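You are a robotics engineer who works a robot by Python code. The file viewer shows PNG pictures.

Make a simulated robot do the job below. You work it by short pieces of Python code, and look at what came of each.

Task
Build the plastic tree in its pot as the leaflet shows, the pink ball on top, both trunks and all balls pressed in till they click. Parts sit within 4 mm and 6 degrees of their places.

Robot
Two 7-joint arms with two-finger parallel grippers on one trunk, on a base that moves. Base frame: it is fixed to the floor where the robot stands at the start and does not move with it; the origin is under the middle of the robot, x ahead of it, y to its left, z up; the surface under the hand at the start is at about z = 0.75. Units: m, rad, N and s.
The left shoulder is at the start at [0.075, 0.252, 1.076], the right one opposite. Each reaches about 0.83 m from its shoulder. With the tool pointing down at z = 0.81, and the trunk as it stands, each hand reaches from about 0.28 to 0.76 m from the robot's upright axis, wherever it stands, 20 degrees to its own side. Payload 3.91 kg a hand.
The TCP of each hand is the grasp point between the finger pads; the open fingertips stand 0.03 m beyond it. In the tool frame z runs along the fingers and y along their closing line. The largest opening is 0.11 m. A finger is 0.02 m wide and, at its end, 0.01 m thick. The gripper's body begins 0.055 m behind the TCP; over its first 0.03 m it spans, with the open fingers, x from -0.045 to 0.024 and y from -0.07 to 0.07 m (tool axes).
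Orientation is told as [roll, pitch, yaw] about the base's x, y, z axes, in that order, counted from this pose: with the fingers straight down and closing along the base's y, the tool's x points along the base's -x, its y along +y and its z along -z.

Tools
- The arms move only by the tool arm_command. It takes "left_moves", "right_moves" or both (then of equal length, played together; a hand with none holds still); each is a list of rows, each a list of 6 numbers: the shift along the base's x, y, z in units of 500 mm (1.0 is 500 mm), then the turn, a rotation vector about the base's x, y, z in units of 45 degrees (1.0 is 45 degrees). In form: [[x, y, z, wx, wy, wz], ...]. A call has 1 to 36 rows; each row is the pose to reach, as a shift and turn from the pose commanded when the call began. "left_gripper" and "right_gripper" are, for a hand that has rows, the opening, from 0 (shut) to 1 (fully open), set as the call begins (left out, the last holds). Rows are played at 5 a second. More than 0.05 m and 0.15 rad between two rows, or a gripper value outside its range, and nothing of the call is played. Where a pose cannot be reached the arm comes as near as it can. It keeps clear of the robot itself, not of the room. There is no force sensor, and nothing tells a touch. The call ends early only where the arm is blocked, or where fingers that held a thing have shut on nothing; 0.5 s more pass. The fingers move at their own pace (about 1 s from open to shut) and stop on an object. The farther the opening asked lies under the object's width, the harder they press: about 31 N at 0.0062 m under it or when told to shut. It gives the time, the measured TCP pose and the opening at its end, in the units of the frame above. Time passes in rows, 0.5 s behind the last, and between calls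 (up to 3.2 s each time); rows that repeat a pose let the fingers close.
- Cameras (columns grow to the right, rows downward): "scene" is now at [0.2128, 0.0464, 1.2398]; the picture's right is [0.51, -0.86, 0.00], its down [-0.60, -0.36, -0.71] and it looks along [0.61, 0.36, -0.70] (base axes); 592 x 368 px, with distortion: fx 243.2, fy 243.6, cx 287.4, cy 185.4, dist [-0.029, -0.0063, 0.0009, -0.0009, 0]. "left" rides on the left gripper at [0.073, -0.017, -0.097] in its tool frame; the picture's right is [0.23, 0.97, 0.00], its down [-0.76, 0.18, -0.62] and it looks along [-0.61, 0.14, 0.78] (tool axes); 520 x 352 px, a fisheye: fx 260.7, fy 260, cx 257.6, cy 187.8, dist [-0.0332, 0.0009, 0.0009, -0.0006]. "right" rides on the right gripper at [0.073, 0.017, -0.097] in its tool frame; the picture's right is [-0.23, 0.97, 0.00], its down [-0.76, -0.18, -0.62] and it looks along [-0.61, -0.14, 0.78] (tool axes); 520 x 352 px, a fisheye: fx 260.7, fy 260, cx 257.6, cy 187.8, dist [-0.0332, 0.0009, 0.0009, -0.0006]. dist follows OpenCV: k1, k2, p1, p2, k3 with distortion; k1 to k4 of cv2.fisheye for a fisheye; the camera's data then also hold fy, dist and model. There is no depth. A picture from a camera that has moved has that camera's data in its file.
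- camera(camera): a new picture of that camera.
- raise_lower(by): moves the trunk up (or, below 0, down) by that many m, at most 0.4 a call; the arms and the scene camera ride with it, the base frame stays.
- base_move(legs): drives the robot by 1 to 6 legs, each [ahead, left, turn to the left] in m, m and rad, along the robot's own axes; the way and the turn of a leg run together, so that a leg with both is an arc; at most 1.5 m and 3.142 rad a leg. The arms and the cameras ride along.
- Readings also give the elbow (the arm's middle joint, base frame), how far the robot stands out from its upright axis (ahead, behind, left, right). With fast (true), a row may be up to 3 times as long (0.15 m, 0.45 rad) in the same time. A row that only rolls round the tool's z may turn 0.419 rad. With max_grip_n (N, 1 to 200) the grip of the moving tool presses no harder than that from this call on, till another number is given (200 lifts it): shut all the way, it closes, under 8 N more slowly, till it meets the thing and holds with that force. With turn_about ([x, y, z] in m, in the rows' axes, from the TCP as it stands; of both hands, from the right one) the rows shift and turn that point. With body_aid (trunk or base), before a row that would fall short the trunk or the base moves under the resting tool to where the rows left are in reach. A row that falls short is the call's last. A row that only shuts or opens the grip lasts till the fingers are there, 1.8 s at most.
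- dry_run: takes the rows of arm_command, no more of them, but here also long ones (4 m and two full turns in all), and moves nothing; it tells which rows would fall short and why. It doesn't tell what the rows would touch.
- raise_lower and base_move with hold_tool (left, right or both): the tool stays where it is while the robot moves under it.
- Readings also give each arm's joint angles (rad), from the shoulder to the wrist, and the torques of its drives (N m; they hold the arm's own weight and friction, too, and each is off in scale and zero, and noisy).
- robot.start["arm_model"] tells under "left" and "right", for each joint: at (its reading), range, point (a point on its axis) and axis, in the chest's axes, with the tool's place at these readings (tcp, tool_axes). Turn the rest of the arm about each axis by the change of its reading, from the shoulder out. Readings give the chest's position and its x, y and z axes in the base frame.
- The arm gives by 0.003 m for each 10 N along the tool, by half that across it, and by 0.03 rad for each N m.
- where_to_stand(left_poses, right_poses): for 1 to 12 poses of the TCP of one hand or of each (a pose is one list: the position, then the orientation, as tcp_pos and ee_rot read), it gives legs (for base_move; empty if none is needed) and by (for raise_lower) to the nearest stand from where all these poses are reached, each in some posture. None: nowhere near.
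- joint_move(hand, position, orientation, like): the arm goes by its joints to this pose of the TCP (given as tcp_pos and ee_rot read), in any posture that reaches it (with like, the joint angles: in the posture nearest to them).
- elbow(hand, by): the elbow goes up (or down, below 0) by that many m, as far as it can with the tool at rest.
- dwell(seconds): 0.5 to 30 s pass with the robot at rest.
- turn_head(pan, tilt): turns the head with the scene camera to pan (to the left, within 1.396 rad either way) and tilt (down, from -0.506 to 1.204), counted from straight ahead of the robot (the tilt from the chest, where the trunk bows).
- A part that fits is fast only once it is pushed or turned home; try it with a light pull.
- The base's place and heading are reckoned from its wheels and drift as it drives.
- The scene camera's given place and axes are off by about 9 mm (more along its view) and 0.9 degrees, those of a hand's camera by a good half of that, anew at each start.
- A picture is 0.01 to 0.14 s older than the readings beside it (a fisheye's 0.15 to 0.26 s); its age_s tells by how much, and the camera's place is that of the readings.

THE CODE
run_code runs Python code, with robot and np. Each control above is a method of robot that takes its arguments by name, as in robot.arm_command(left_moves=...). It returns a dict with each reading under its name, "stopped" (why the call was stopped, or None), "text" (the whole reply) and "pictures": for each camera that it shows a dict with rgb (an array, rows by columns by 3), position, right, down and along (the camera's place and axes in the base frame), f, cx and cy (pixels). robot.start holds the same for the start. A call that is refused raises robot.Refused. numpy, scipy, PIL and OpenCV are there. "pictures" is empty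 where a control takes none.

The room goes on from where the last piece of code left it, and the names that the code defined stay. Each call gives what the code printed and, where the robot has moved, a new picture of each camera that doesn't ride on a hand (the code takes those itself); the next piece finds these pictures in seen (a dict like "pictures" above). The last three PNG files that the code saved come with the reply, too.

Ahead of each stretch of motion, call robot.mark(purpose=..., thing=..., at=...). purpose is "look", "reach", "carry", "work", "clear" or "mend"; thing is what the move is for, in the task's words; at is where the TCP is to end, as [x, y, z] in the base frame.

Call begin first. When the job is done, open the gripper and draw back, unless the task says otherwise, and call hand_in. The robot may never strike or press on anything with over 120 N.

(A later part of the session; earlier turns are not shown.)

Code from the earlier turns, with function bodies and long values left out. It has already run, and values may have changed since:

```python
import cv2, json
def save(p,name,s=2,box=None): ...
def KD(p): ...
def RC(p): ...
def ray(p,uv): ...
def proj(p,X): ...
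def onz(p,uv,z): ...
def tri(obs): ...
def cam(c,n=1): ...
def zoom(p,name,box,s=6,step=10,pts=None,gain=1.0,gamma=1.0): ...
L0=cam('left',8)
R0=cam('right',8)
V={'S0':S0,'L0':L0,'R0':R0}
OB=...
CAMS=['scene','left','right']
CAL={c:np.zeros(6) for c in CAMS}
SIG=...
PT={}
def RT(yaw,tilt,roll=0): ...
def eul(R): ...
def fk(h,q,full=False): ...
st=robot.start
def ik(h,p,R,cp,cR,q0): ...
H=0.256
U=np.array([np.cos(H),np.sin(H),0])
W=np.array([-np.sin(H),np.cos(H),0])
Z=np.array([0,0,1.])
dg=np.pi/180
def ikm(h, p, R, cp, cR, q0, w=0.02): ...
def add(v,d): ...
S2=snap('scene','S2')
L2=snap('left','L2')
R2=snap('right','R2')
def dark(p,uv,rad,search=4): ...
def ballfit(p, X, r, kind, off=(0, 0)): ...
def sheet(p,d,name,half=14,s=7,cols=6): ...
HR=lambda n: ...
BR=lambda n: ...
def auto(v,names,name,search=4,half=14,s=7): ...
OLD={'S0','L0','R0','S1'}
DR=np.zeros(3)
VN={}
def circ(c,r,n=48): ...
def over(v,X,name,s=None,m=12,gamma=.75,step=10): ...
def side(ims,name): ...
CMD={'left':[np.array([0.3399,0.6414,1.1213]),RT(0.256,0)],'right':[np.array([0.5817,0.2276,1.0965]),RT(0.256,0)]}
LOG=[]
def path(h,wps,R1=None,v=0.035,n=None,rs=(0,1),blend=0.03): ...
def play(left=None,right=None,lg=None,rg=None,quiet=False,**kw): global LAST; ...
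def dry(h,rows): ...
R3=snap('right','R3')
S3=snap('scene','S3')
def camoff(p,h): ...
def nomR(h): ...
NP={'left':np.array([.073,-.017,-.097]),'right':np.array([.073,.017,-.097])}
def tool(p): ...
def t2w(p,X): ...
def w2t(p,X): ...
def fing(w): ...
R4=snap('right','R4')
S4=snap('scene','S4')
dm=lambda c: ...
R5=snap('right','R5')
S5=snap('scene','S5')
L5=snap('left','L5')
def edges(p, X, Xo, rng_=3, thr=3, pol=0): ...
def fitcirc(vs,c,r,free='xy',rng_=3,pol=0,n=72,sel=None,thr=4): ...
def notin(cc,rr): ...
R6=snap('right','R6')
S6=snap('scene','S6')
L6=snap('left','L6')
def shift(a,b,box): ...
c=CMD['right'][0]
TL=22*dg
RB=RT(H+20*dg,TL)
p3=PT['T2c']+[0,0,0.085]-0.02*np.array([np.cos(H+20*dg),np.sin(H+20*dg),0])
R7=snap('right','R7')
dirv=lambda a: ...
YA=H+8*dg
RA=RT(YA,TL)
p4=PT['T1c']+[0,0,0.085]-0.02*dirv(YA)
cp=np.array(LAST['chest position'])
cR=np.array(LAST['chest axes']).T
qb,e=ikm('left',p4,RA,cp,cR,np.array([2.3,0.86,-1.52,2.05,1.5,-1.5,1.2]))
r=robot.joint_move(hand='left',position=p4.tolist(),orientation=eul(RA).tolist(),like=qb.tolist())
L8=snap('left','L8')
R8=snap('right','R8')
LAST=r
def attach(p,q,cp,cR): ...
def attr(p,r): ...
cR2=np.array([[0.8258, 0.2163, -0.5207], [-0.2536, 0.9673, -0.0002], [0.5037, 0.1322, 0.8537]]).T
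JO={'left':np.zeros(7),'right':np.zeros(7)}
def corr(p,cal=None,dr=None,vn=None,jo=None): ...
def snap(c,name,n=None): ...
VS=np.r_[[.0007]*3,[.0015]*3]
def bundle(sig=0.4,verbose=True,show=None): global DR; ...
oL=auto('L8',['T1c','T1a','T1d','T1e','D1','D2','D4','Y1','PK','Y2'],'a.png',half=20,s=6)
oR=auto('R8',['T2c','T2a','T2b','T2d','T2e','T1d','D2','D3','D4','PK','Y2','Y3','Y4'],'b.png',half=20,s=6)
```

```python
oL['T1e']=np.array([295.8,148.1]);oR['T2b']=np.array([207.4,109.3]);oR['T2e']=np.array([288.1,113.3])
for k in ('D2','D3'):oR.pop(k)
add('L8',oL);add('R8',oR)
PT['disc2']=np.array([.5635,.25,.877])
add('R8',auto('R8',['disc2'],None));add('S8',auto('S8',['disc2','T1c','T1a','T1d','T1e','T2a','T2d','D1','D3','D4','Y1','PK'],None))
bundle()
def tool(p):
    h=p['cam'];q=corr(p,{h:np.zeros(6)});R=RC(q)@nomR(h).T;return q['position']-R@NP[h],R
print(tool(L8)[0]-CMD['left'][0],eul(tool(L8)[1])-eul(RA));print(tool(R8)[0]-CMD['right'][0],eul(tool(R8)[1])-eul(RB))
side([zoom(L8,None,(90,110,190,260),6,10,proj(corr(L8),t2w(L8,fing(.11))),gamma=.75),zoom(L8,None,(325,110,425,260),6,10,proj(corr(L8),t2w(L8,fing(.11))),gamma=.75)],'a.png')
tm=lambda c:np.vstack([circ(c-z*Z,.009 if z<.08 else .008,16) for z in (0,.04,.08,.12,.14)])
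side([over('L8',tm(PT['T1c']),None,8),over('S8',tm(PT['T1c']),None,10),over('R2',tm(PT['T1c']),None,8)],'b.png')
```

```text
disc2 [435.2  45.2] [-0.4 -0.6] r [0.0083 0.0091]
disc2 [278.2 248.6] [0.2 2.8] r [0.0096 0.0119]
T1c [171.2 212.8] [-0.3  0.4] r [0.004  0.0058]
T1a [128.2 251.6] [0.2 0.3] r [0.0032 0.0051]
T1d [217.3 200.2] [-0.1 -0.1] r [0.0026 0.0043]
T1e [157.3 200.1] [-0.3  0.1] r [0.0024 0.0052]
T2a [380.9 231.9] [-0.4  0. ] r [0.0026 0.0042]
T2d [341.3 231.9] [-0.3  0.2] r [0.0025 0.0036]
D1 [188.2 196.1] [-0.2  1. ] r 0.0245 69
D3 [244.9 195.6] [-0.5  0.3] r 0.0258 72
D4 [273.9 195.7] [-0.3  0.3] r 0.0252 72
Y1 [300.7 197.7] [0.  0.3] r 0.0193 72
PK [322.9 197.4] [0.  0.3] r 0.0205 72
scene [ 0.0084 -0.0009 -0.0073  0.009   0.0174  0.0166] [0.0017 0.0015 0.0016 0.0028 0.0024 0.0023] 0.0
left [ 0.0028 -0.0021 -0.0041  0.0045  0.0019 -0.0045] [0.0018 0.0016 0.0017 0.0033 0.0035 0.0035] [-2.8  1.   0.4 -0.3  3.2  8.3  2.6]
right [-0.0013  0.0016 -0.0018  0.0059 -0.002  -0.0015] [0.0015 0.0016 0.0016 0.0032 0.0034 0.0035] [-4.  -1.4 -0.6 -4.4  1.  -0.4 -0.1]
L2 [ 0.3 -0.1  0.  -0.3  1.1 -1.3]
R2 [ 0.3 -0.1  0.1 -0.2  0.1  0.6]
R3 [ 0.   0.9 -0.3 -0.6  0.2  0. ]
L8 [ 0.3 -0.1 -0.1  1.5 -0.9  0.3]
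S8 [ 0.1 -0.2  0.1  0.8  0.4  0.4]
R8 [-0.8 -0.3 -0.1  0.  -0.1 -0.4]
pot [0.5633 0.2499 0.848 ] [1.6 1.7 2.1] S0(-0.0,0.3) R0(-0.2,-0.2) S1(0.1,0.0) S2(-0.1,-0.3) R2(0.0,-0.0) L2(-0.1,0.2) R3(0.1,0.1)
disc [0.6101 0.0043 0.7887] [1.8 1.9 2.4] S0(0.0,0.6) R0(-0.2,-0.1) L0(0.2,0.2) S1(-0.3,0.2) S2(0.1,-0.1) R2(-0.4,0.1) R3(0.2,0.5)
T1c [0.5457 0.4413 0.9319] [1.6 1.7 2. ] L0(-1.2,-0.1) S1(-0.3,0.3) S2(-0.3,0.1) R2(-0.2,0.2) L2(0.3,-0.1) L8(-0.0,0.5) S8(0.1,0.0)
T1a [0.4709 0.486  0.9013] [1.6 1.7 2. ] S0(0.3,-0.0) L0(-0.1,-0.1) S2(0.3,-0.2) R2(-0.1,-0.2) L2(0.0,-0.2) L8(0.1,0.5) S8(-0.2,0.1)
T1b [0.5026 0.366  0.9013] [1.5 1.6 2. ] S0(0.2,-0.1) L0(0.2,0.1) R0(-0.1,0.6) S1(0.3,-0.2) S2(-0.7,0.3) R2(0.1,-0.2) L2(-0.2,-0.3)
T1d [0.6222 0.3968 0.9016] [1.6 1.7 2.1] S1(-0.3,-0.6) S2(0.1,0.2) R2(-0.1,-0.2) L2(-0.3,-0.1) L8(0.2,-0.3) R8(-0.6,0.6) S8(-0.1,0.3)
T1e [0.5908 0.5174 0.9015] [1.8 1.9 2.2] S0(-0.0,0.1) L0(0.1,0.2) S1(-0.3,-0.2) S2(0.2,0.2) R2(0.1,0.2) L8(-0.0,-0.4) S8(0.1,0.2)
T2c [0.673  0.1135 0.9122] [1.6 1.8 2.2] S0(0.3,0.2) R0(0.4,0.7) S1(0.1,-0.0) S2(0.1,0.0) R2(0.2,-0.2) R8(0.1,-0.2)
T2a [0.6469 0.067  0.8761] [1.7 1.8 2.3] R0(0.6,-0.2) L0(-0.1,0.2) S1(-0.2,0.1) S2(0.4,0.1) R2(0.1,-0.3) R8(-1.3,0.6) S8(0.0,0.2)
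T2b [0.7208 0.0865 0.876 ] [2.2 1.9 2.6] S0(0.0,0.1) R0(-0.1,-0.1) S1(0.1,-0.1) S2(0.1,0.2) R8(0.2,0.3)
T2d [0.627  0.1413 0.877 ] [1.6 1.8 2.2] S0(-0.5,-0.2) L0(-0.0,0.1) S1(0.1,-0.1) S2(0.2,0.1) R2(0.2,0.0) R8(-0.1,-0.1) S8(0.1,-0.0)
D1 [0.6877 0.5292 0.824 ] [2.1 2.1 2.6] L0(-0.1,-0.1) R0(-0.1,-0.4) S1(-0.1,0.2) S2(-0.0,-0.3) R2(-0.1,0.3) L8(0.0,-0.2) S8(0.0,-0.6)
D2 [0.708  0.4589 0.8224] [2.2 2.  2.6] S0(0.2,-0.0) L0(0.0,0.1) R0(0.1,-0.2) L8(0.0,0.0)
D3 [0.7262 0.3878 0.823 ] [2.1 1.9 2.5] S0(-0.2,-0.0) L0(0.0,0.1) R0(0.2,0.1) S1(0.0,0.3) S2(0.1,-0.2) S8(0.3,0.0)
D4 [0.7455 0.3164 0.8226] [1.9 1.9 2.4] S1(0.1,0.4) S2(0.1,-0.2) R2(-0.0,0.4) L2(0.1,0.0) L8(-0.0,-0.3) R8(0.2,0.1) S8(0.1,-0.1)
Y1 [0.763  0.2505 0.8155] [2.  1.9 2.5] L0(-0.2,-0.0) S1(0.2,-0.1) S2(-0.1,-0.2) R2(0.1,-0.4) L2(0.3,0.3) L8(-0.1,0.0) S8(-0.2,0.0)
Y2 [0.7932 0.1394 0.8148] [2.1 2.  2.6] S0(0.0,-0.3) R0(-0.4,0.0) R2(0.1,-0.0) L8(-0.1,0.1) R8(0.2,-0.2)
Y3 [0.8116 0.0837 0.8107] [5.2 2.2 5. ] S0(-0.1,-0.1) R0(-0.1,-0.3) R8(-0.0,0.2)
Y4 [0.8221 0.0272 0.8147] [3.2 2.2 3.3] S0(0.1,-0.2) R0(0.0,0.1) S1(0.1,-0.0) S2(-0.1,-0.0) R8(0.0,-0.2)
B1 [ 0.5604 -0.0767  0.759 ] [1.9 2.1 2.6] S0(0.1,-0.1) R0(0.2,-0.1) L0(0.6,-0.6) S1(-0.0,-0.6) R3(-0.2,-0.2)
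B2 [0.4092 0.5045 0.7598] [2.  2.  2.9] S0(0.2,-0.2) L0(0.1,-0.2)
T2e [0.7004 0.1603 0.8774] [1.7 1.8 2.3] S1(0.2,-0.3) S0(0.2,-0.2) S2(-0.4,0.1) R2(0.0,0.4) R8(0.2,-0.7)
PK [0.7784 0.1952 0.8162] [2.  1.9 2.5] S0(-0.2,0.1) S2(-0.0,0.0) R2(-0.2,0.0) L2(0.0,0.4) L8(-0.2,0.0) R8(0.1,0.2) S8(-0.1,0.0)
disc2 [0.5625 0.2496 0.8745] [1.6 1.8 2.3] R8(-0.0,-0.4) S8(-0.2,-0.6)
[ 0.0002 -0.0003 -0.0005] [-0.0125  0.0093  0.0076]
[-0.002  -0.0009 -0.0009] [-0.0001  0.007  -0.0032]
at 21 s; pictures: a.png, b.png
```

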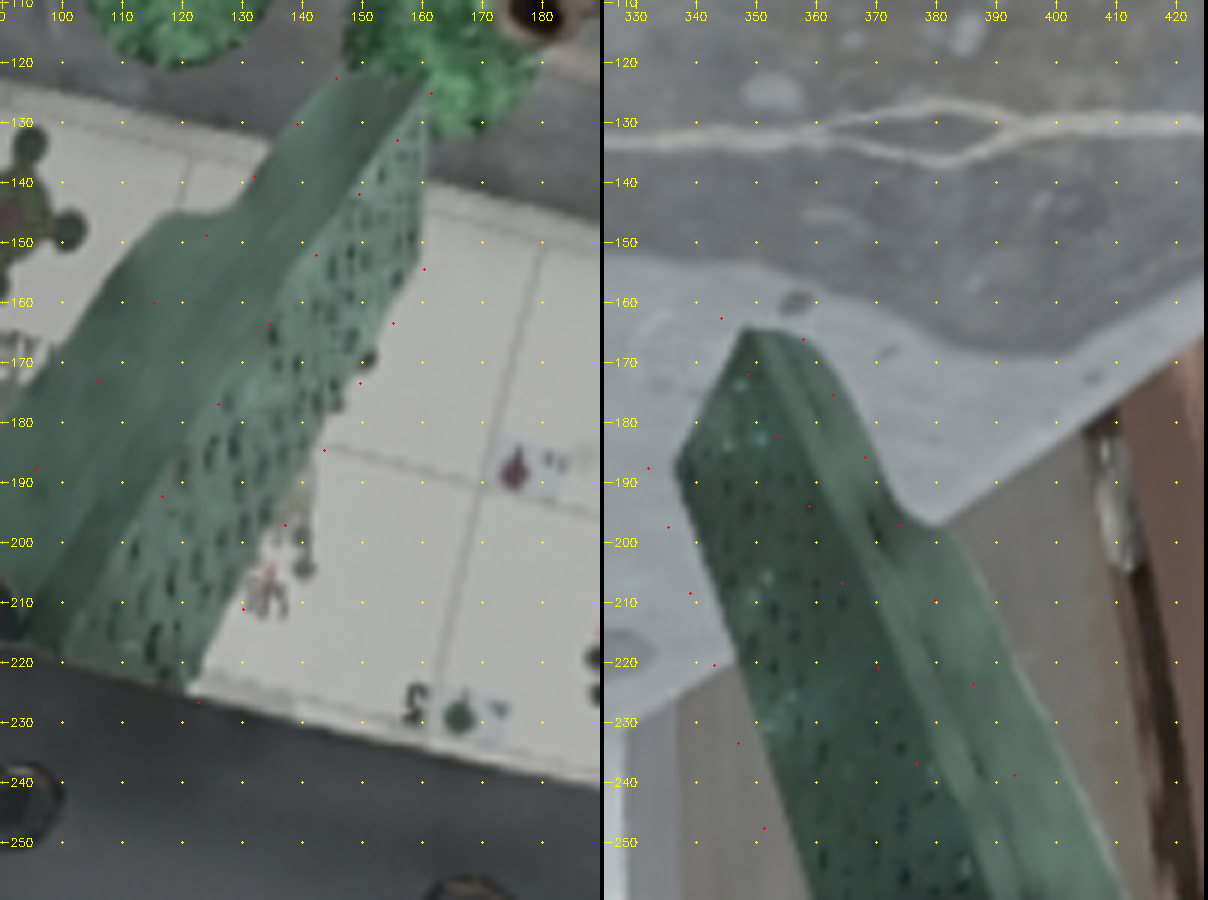

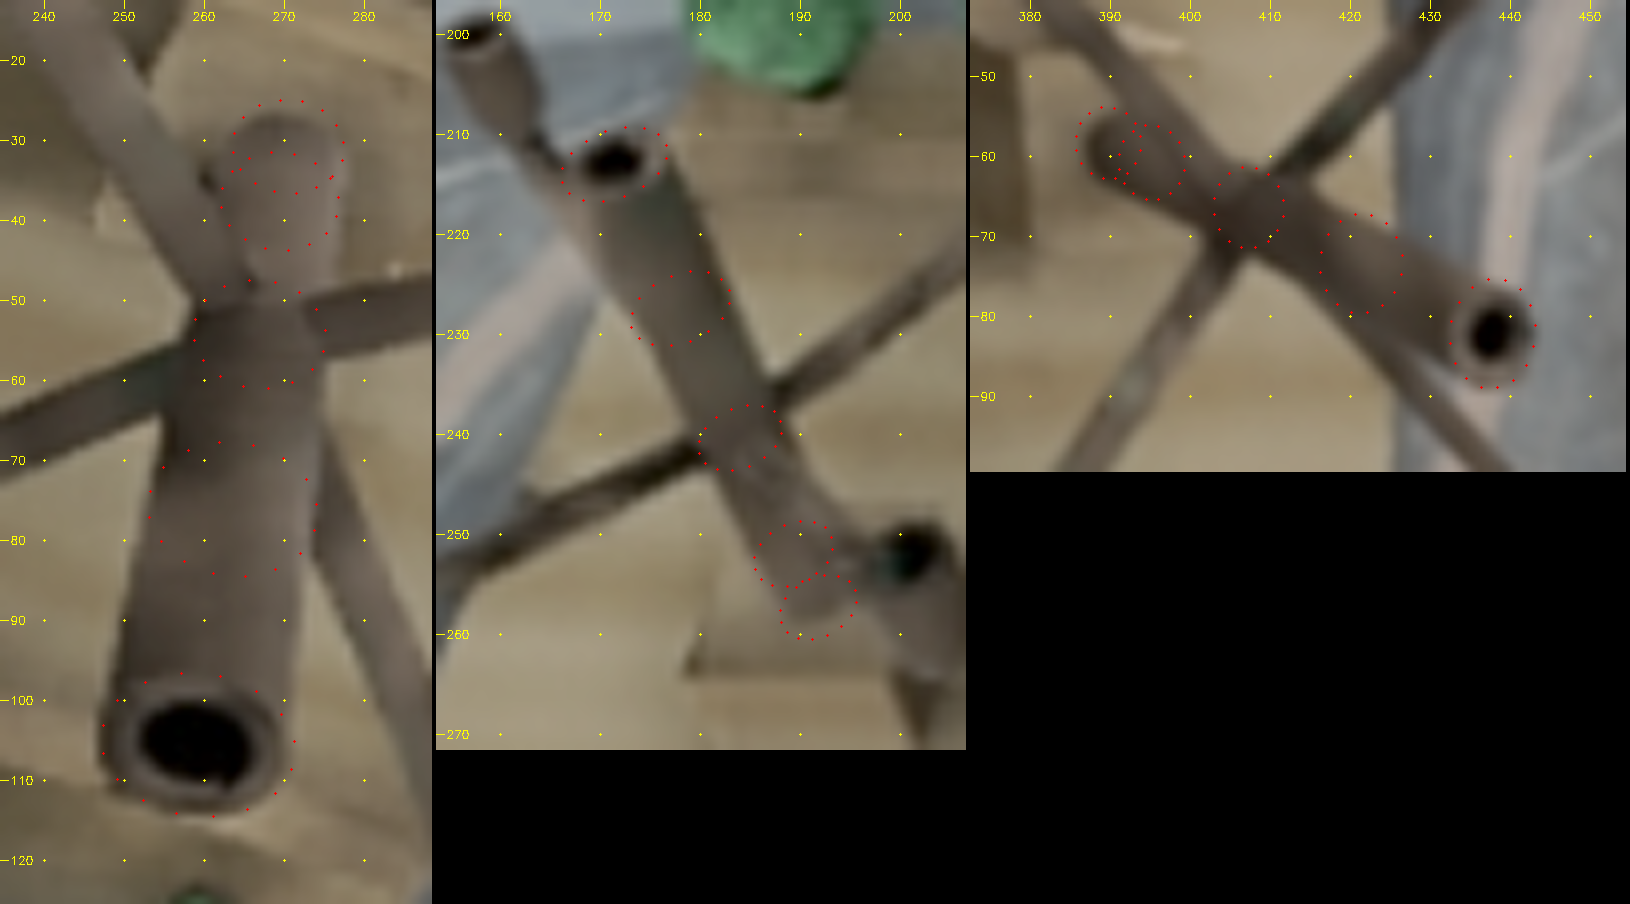

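```python
def fc(w,sy,sx): return [sx*.0093,sy*(w/2+.0004),.0295]
FO={'left':[(fc(.11,-1,1),(160.8,123.8)),(fc(.11,-1,-1),(159.5,152)),(fc(.11,1,1),(348,164.0)),(fc(.11,1,-1),(336.3,187.5))],
'right':[(fc(.11,-1,1),(165,160.5)),(fc(.11,-1,-1),(176,185)),(fc(.11,1,1),(353,121)),(fc(.11,1,-1),(353.5,150)),(fc(.058,-1,1),(203.5,151)),(fc(.058,-1,-1),(213.7,176.5)),(fc(.058,1,1),(307.5,128.5))]}
def tcam(h,c=None):
    c=CAL[h] if c is None else c;R=nomR(h);q={k:L0[k] for k in('f','fy','cx','cy','dist','model')};q['position']=NP[h]+R@c[:3];q['right'],q['down'],q['along']=(R@cv2.Rodrigues(c[3:].copy())[0]).T;return q
def fres(h,c=None): return (np.array([u for _,u in FO[h]])-proj(tcam(h,c),[X for X,_ in FO[h]])).ravel()
def bundle(sig=0.4,verbose=True,show=None):
    global DR
    names=[n for n in OB if len(OB[n])>1]
    byv={v:[(i,OB[n][v]) for i,n in enumerate(names) if v in OB[n]] for v in V};vs=[v for v in V if byv[v]]
    B=35;o=B+6*len(vs)
    x=np.r_[np.concatenate([CAL[c] for c in CAMS]),DR,JO['left'],JO['right'],np.concatenate([VN.get(v,np.zeros(6)) for v in vs]),np.concatenate([tri([(corr(V[v]),uv) for v,uv in OB[n].items()])[0] for n in names])]
    pri=np.r_[np.concatenate([SIG[c] for c in CAMS]),[.01]*3,[.004]*14,np.tile(VS,len(vs)),[1e3]*(3*len(names))]
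    for it in range(7):
        A=np.diag(1/pri**2);g=-x/pri**2
        for ci in (1,2):
            sl=slice(6*ci,6*ci+6);r=fres(CAMS[ci],x[sl]);J=np.array([(r-fres(CAMS[ci],x[sl]+1e-6*e))/1e-6 for e in np.eye(6)]).T
            A[sl,sl]+=J.T@J/1.0;g[sl]+=J.T@r/1.0
        for j,v in enumerate(vs):
            ci=CAMS.index(V[v]['cam']);ids=[i for i,_ in byv[v]];uv=np.array([u for _,u in byv[v]]);j0=14+7*ci
            def f(x): return proj(corr(V[v],{V[v]['cam']:x[6*ci:6*ci+6]},x[18:21],{v:x[B+6*j:B+6+6*j]},x[j0:j0+7]),x[o:].reshape(-1,3)[ids]).reshape(-1,2)
            f0=f(x);J=np.zeros((len(ids),2,len(x)))
            for k in list(range(6*ci,6*ci+6))+([18,19,20] if v in OLD else [])+(list(range(j0,j0+7)) if ci else []):
                y=x.copy();y[k]+=1e-6;J[:,:,k]=(f(y)-f0)/1e-6
            J[:,:,B+6*j:B+6+6*j]=J[:,:,6*ci:6*ci+6]
            for k in range(3):
                y=x.copy();y[o+k::3]+=1e-6;dd=(f(y)-f0)/1e-6
                for a,i in enumerate(ids):J[a,:,o+3*i+k]=dd[a]
            dist=np.linalg.norm(x[o:].reshape(-1,3)[ids]-V[v]['position'],axis=1);sg=np.hypot(sig*.8,.0003*260/dist)
            r=uv-f0;w=1/sg/np.sqrt(np.sqrt(1+((r**2).sum(1)/sg**2)/4))
            J=(J*w[:,None,None]).reshape(-1,len(x));r=(r*w[:,None]).ravel();A+=J.T@J;g+=J.T@r
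        x=x+np.linalg.solve(A,g)
    sd=np.sqrt(np.diag(np.linalg.inv(A)));DR=x[18:21];JO['left']=x[21:28];JO['right']=x[28:35]
    for i,c in enumerate(CAMS):
        CAL[c]=x[6*i:6*i+6]
        if verbose: print(c,CAL[c],np.round(JO.get(c,0)*1e3,1))
    for j,v in enumerate(vs):
        VN[v]=x[B+6*j:B+6+6*j]
        if verbose and j>=len(vs)-3: print(v,np.round(VN[v]*1e3,1))
    for i,n in enumerate(names):
        PT[n]=x[o+3*i:o+3+3*i]
        if verbose and (show is None or n in show): print(n,PT[n],' '.join('%s(%.1f,%.1f)'%(v,*(proj(corr(V[v]),PT[n])-uv)) for v,uv in list(OB[n].items())[-7:]))
OB['T1c']['L0']=(226.6,197.9)
bundle(show=['T1c','T1a','T1b','T1d','T1e','T2c','pot','disc','disc2','B1'])
print(fres('left'),fres('right'))
print(tool(L8)[0]-CMD['left'][0],eul(tool(L8)[1])-eul(RA));print(tool(R8)[0]-CMD['right'][0],eul(tool(R8)[1])-eul(RB))
def cross(names):
    X=np.array([PT[n] for n in names]);c=X.mean(0);d=X-c;z=(d[:,0]+1j*d[:,1]);return c,abs(z),np.angle((z**4).sum())/4/dg
print(cross(['T1a','T1b','T1d','T1e']),cross(['T2a','T2b','T2d','T2e']))
```

```text
scene [ 0.0081 -0.0005 -0.0052  0.0088  0.0187  0.0182] 0.0
left [ 0.0017 -0.002  -0.0016  0.003   0.0018 -0.0063] [-3.4  1.5 -0.2  1.5  3.9  8.3  1.2]
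right [ 0.     -0.      0.0002  0.0065 -0.0023  0.0008] [-2.5  0.2 -0.2 -4.4  1.1  1.9 -1.3]
L8 [ 0.5 -0.5 -0.5  2.1 -0.9  0.5]
S8 [ 0.  -0.1  0.2  0.7  0.4  0.4]
R8 [-1.  -0.5 -0.3  0.2 -0.2 -0.4]
pot [0.5639 0.2502 0.8467] S0(-0.0,0.3) R0(-0.2,-0.2) S1(0.1,0.0) S2(-0.2,-0.3) R2(0.0,0.0) L2(-0.0,0.1) R3(0.1,0.2)
disc [0.6102 0.0049 0.7874] S0(0.1,0.7) R0(-0.2,-0.1) L0(0.2,0.1) S1(-0.3,0.2) S2(0.1,-0.1) R2(-0.4,0.1) R3(0.2,0.6)
T1c [0.5467 0.4409 0.9308] L0(-0.5,-0.2) S1(-0.3,0.2) S2(-0.3,0.1) R2(-0.2,0.2) L2(0.2,-0.1) L8(-0.1,0.5) S8(0.2,0.0)
T1a [0.4722 0.4858 0.9001] S0(0.3,-0.0) L0(-0.1,-0.1) S2(0.3,-0.2) R2(-0.0,-0.2) L2(0.1,-0.1) L8(0.3,0.5) S8(-0.2,0.1)
T1b [0.5036 0.3661 0.9   ] S0(0.3,-0.1) L0(0.2,0.1) R0(-0.1,0.6) S1(0.3,-0.2) S2(-0.7,0.3) R2(0.1,-0.2) L2(-0.2,-0.3)
T1d [0.6231 0.3966 0.9003] S1(-0.3,-0.7) S2(0.1,0.2) R2(-0.1,-0.2) L2(-0.3,-0.1) L8(0.2,-0.3) R8(-0.5,0.5) S8(-0.1,0.3)
T1e [0.5919 0.5169 0.9003] S0(-0.0,0.1) L0(0.1,0.3) S1(-0.3,-0.2) S2(0.2,0.2) R2(0.1,0.2) L8(0.0,-0.4) S8(0.1,0.2)
T2c [0.6732 0.1138 0.9109] S0(0.3,0.2) R0(0.3,0.8) S1(0.1,-0.0) S2(0.0,0.0) R2(0.2,-0.2) R8(0.1,-0.3)
B1 [ 0.5603 -0.0759  0.7578] S0(0.1,-0.0) R0(0.2,-0.1) L0(0.5,-0.7) S1(-0.0,-0.6) R3(-0.2,-0.2)
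disc2 [0.5632 0.2498 0.8733] R8(-0.0,-0.4) S8(-0.2,-0.7)
[-0.098  -0.7799 -0.2167 -0.4865  0.4112  0.5914  0.5373  0.5816] [ 0.6649  0.2414 -0.2002  0.8014  0.1984 -0.5441 -0.5937 -0.0237 -0.2816  0.4931 -0.3924  0.1865  0.1509 -0.569 ]
[-0.0008 -0.0007 -0.0013] [-0.0109  0.0113  0.0043]
[-0.0018 -0.0022 -0.0003] [-0.0024  0.0069 -0.0036]
(array([0.5477, 0.4414, 0.9002]), array([0.0876, 0.0872, 0.0877, 0.0875]), np.float64(-30.486557967886743)) (array([0.674 , 0.114 , 0.8753]), array([0.0538, 0.0543, 0.0542, 0.0535]), np.float64(-30.224063033107775))
at 21 s; pictures: none, as the robot has not moved
```

```python
RA=RT(YA,TL,0.010)
tg=np.array([0.5470,0.4410,0.9308-0.016])-(tool(L8)[0]-CMD['left'][0])
play(left=path('left',[tg],RA,v=.02,rs=(0,.5)),lg=0.036)
L9=snap('left','L9');print(tool(L9)[0],eul(tool(L9)[1]))
o=auto('L9',['T1c','T1a','T1d','D4','Y1','PK'],'b.png',6,20,6);print(w2t(L9,PT['T1c']))
zoom(L9,'a.png',(120,0,440,260),4,20,proj(corr(L9),np.vstack([tm(PT['T1c']),t2w(L9,fing(.036))])),gamma=.8)
```

```text
22.8 left cmd [0.5478 0.4417 0.9161] err mm [-0.5  0.4  0.1] mrad [-2.  1. -2.] w 0.0364 q [2.164, 0.815, -1.58, 2.068, 1.234, -1.518, 1.401] tau [17.03, -0.41, 9.35, -0.24, -0.27, 0.0, -0.04] chest [0.1543, 0.1293, 1.0881]
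[0.5483 0.4386 0.9144] [-0.0011 -0.377   0.3951]
T1c [256.5 215.7] [ 0.1 -5. ] r [0.0032 0.0095]
T1a [433.7 135.3] [-0.2 -2.2] r [0.0029 0.0043]
T1d [146.6 188.7] [ 2. -1.] r [0.0017 0.0045]
D4 [ 86.8 145.6] [ 0.5 -1.5] r 0.0254 72
Y1 [ 49.3 131. ] [ 0.4 -0.9] r 0.0192 72
PK [ 21.2 124.4] [-0.2 -1. ] r 0.02 72
[-0.0054  0.0027 -0.0155]
at 23 s; pictures: scene, b.png, a.png
```

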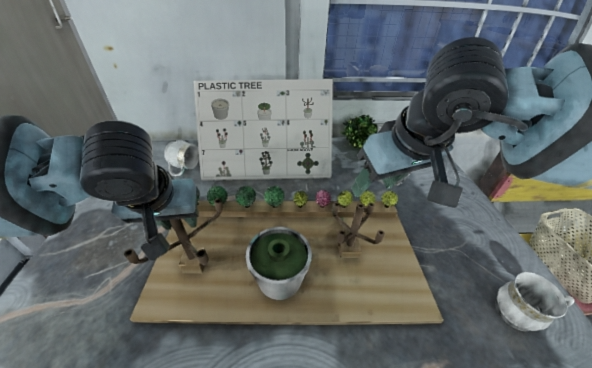

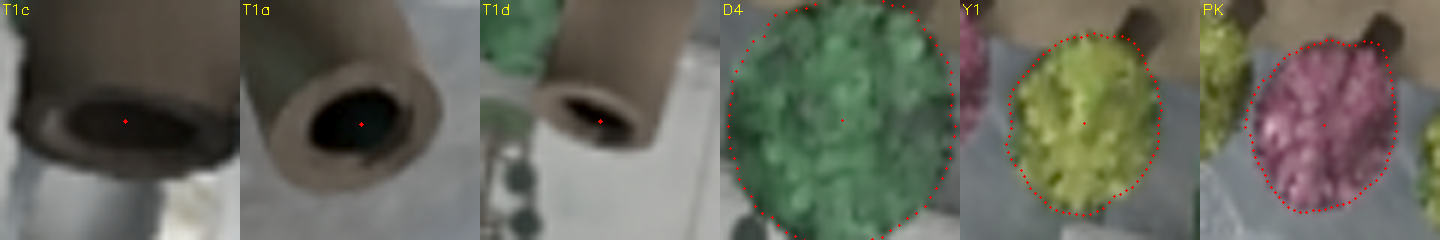

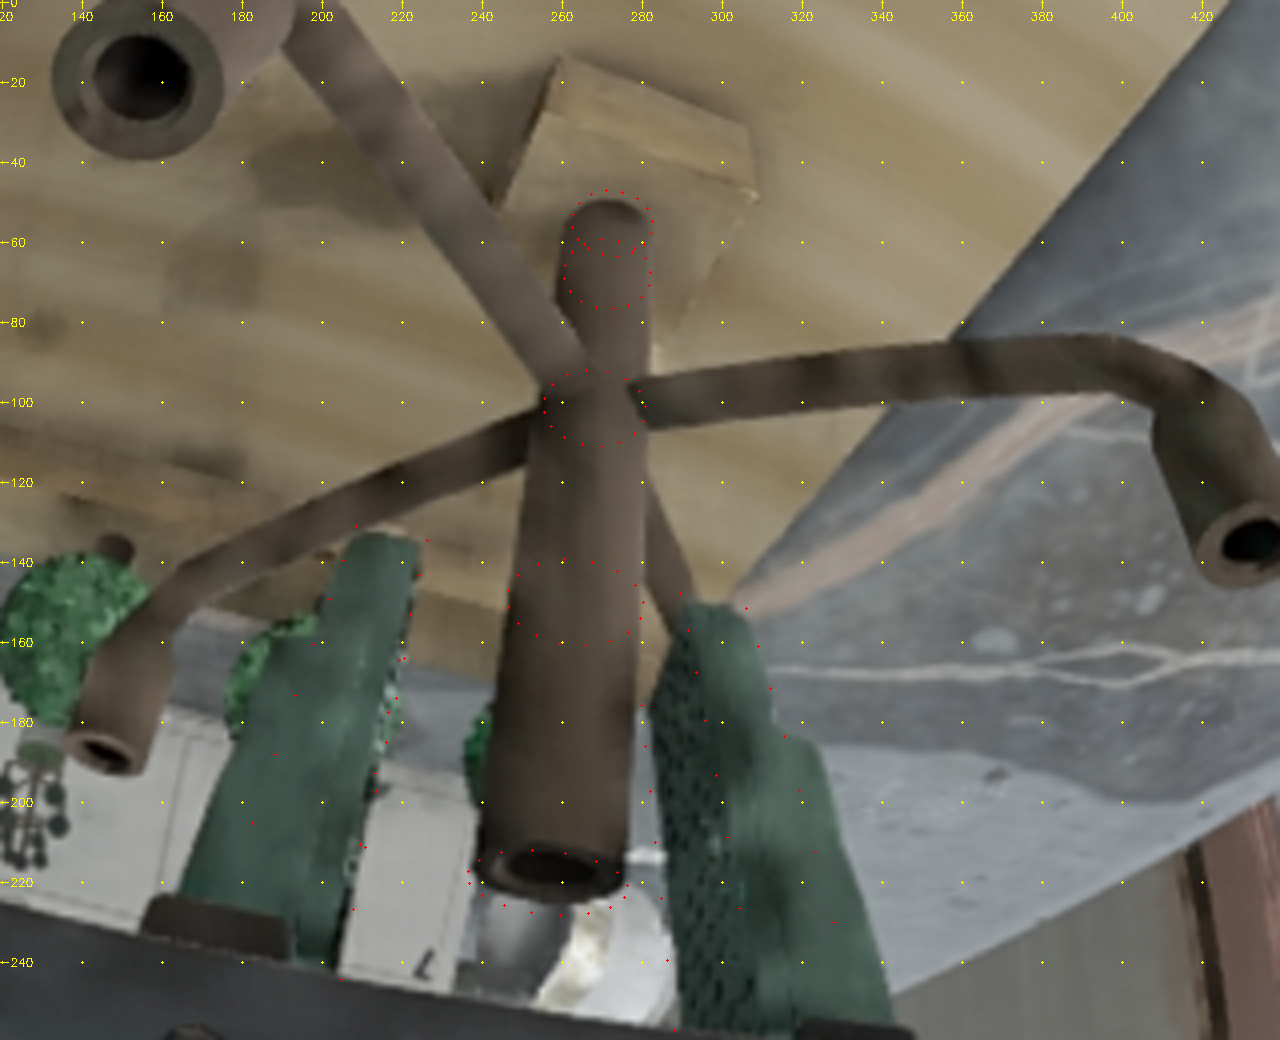

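```python
o['T1c']=np.array([256.9,216.6]);o['T1b']=np.array([154.2,19.0]);o['T1a']=np.array([432.9,135.3]);o['T1d']=np.array([146.0,187.7])
add('L9',o);bundle(show=['T1c','T1a','T1b','T1d'])
t,R=tool(L9);e=w2t(L9,PT['T1c']-0.016*Z);print(e,t,eul(R),cross(['T1a','T1b','T1d','T1e']))
play(left=path('left',[CMD['left'][0]+R[:,1]*e[1]],n=1))
play(left=np.zeros((1,6)),lg=0,max_grip_n=200)
L10=snap('left','L10');print(tool(L10)[0],eul(tool(L10)[1]))
zoom(L10,'a.png',(120,0,460,260),4,20,proj(corr(L10),np.vstack([tm(PT['T1c'])]+[PT[k] for k in ('T1a','T1b','T1d')])),gamma=.8)
```

```text
scene [ 0.0083 -0.0005 -0.0052  0.0085  0.0188  0.0183] 0.0
left [ 0.0015 -0.0019 -0.0016  0.0038  0.0027 -0.0059] [-2.6  0.8  0.4  1.3  3.9  7.2  1.4]
right [-0.     -0.      0.0002  0.0066 -0.0019  0.0008] [-2.9  0.6 -0.5 -4.7  0.9  2.  -1.5]
S8 [ 0.  -0.1  0.2  0.7  0.4  0.4]
R8 [-1.  -0.6 -0.3  0.2 -0.3 -0.5]
L9 [-0.1  0.5 -0.3 -0.6  0.3 -0. ]
T1c [0.5471 0.441  0.9301] S1(-0.2,0.3) S2(-0.2,0.1) R2(-0.3,0.2) L2(0.3,-0.1) L8(-0.1,0.3) S8(0.2,0.1) L9(0.1,0.5)
T1a [0.4724 0.486  0.8996] L0(-0.1,-0.1) S2(0.3,-0.2) R2(-0.0,-0.2) L2(0.1,-0.1) L8(0.1,0.6) S8(-0.2,0.1) L9(0.1,-0.2)
T1b [0.5038 0.366  0.8996] L0(0.2,0.1) R0(-0.1,0.5) S1(0.3,-0.3) S2(-0.6,0.3) R2(0.1,-0.3) L2(-0.2,-0.3) L9(0.1,-0.0)
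T1d [0.6236 0.3968 0.8996] S2(0.0,0.2) R2(-0.1,-0.2) L2(-0.2,-0.0) L8(0.5,-0.3) R8(-0.6,0.6) S8(-0.1,0.3) L9(-0.5,-0.1)
[0.0009 0.0029 0.0012] [0.5485 0.4385 0.9156] [-0.0004 -0.3785  0.3952] (array([0.548 , 0.4415, 0.8996]), array([0.0877, 0.0875, 0.0878, 0.0878]), np.float64(-30.463176173444115))
23.3 left cmd [0.5467 0.4443 0.9161] err mm [-0.   0.1 -0.2] mrad [-3.  1. -3.] w 0.0364 q [2.164, 0.824, -1.58, 2.07, 1.232, -1.517, 1.395] tau [16.03, -0.72, 9.31, -0.41, -0.4, 0.15, -0.07] chest [0.154, 0.1294, 1.0881]
23.9 left cmd [0.5467 0.4443 0.9161] err mm [ 0.1 -0.1 -0.2] mrad [-3.  1. -3.] w 0.0173 q [2.164, 0.824, -1.58, 2.07, 1.232, -1.515, 1.395] tau [16.36, -0.4, 9.15, -0.46, -0.37, 0.06, -0.04] chest [0.1542, 0.1292, 1.0881]
[0.5472 0.4422 0.9146] [-0.0004 -0.3774  0.3963]
at 24 s; pictures: scene, a.png
```

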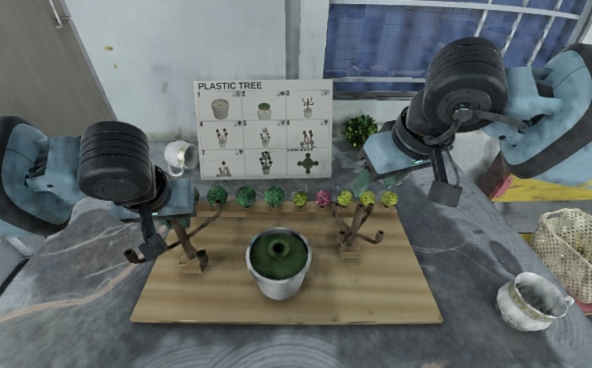

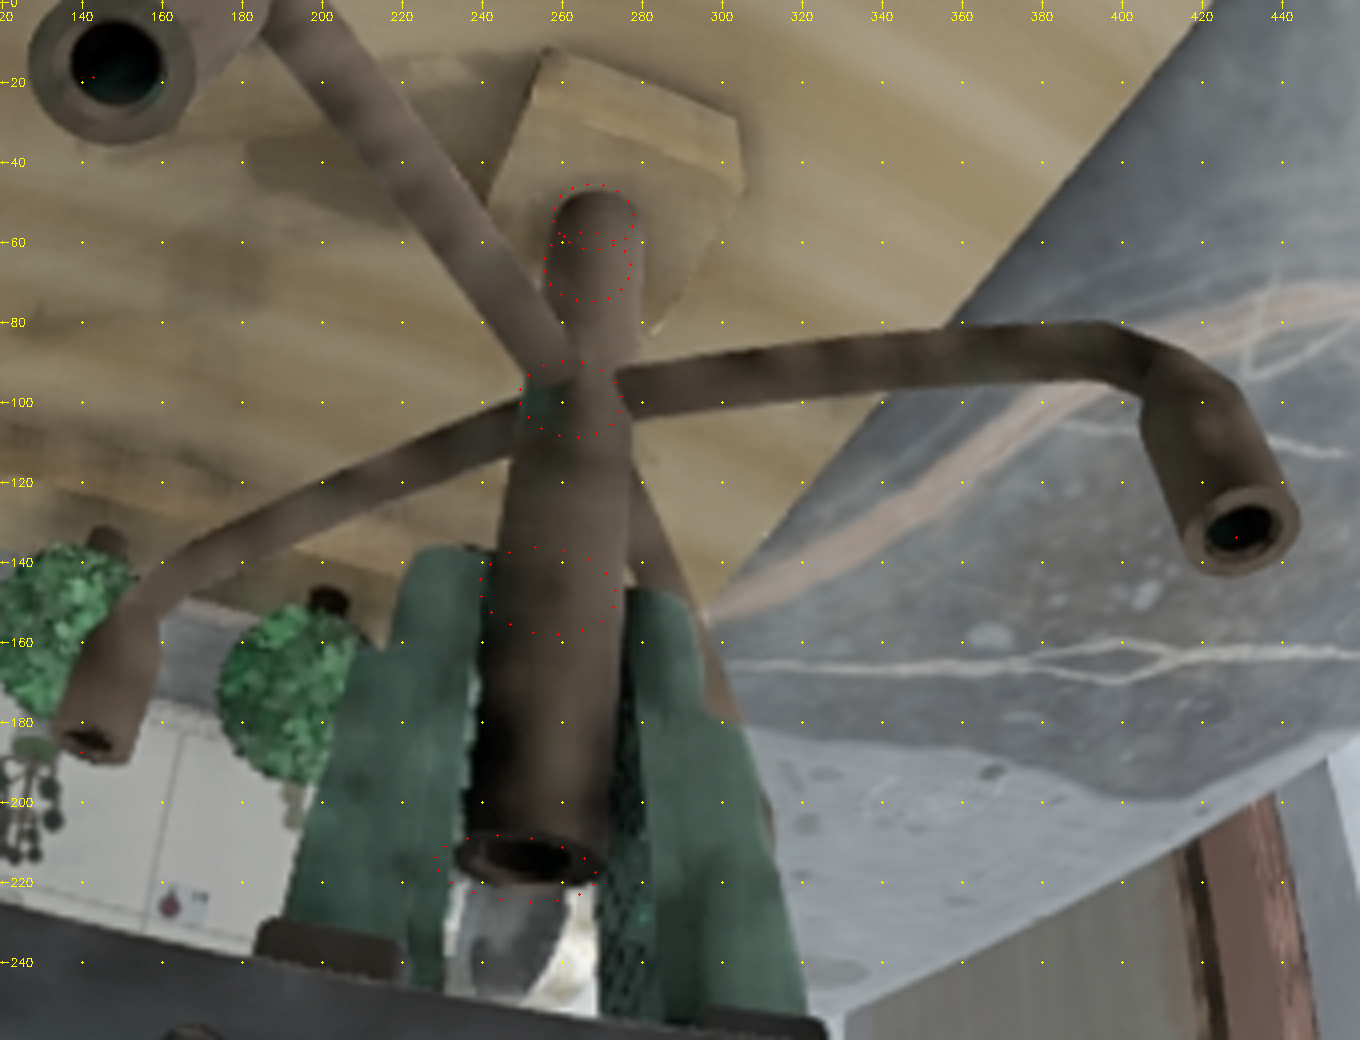

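```python
add('L10',{'T1c':(251.9,214.0),'T1b':(147.5,15.0),'T1a':(429.3,131.8),'T1d':(141.7,185.0)})
bundle(verbose=False)
t10,R10=tool(L10);T1tool={k:w2t(L10,PT[k]) for k in ('T1c','T1a','T1b','T1d','T1e')};print(t10,T1tool)
robot.mark(purpose="carry",thing="lower trunk",at=[0.564,0.250,0.97])
YL=YA-59.5*dg;RL=RT(YL,TL,0.010)
c=CMD['left'][0];p5=np.array([0.5637,0.2500,1.050])+(c-t10)
rl=path('left',[c+[0,0,.15],p5+[0,0,.012],p5],RL,rs=(.25,.95),blend=.07,v=.026)
rr=path('right',[np.array([.564,.25,1.08])-.05*U-.27*W],RT(H+38*dg,TL),n=9)
dry('left',rl);dry('right',rr)
play(left=rl,right=rr,rg=0.036)
L11=snap('left','L11');R11=snap('right','R11');S11=snap('scene','S11');print(tool(L11)[0],eul(tool(L11)[1]))
zoom(L11,'a.png',(120,0,460,260),4,20,proj(corr(L11),np.vstack([t2w(L11,np.array(list(T1tool.values()))),circ(PT['disc2'],.02)])),gamma=.8)
zoom(R11,'b.png',(0,0,520,352),3,50)
zoom(S11,'c.png',(200,130,360,310),6,10)
```

```text
[0.548  0.4416 0.9161] {'T1c': array([-0.0041, -0.    , -0.0133]), 'T1a': array([ 0.055 ,  0.0703, -0.0042]), 'T1b': array([ 0.0713, -0.0526, -0.0105]), 'T1d': array([-0.0425, -0.0704,  0.035 ]), 'T1e': array([-0.0591,  0.0528,  0.0414])}
every row is in reach
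every row is in reach
27.4 left cmd [0.5624 0.2528 1.05  ] err mm [-0.2  0.7 -0.5] mrad [-5.  3.  2.] w 0.0173 q [2.311, 0.429, -1.342, 1.85, 1.62, -1.491, 0.56] tau [17.6, -0.97, 9.08, -2.14, -0.36, 0.36, -0.07] chest [0.1541, 0.1294, 1.0881]
27.4 right cmd [ 0.584  -0.0239  1.08  ] err mm [ 1.2 -0.4  0.5] mrad [ 4. -0. -0.] w 0.036 q [2.4, 1.138, -1.281, 2.154, -1.314, 1.595, -2.723] tau [12.21, 0.52, 6.18, -3.31, -0.24, -0.57, 0.43] chest [0.1541, 0.1294, 1.0881]
[0.5631 0.2526 1.0495] [-0.003  -0.3871 -0.6384]
at 27 s; pictures: scene, a.png, b.png, c.png
```

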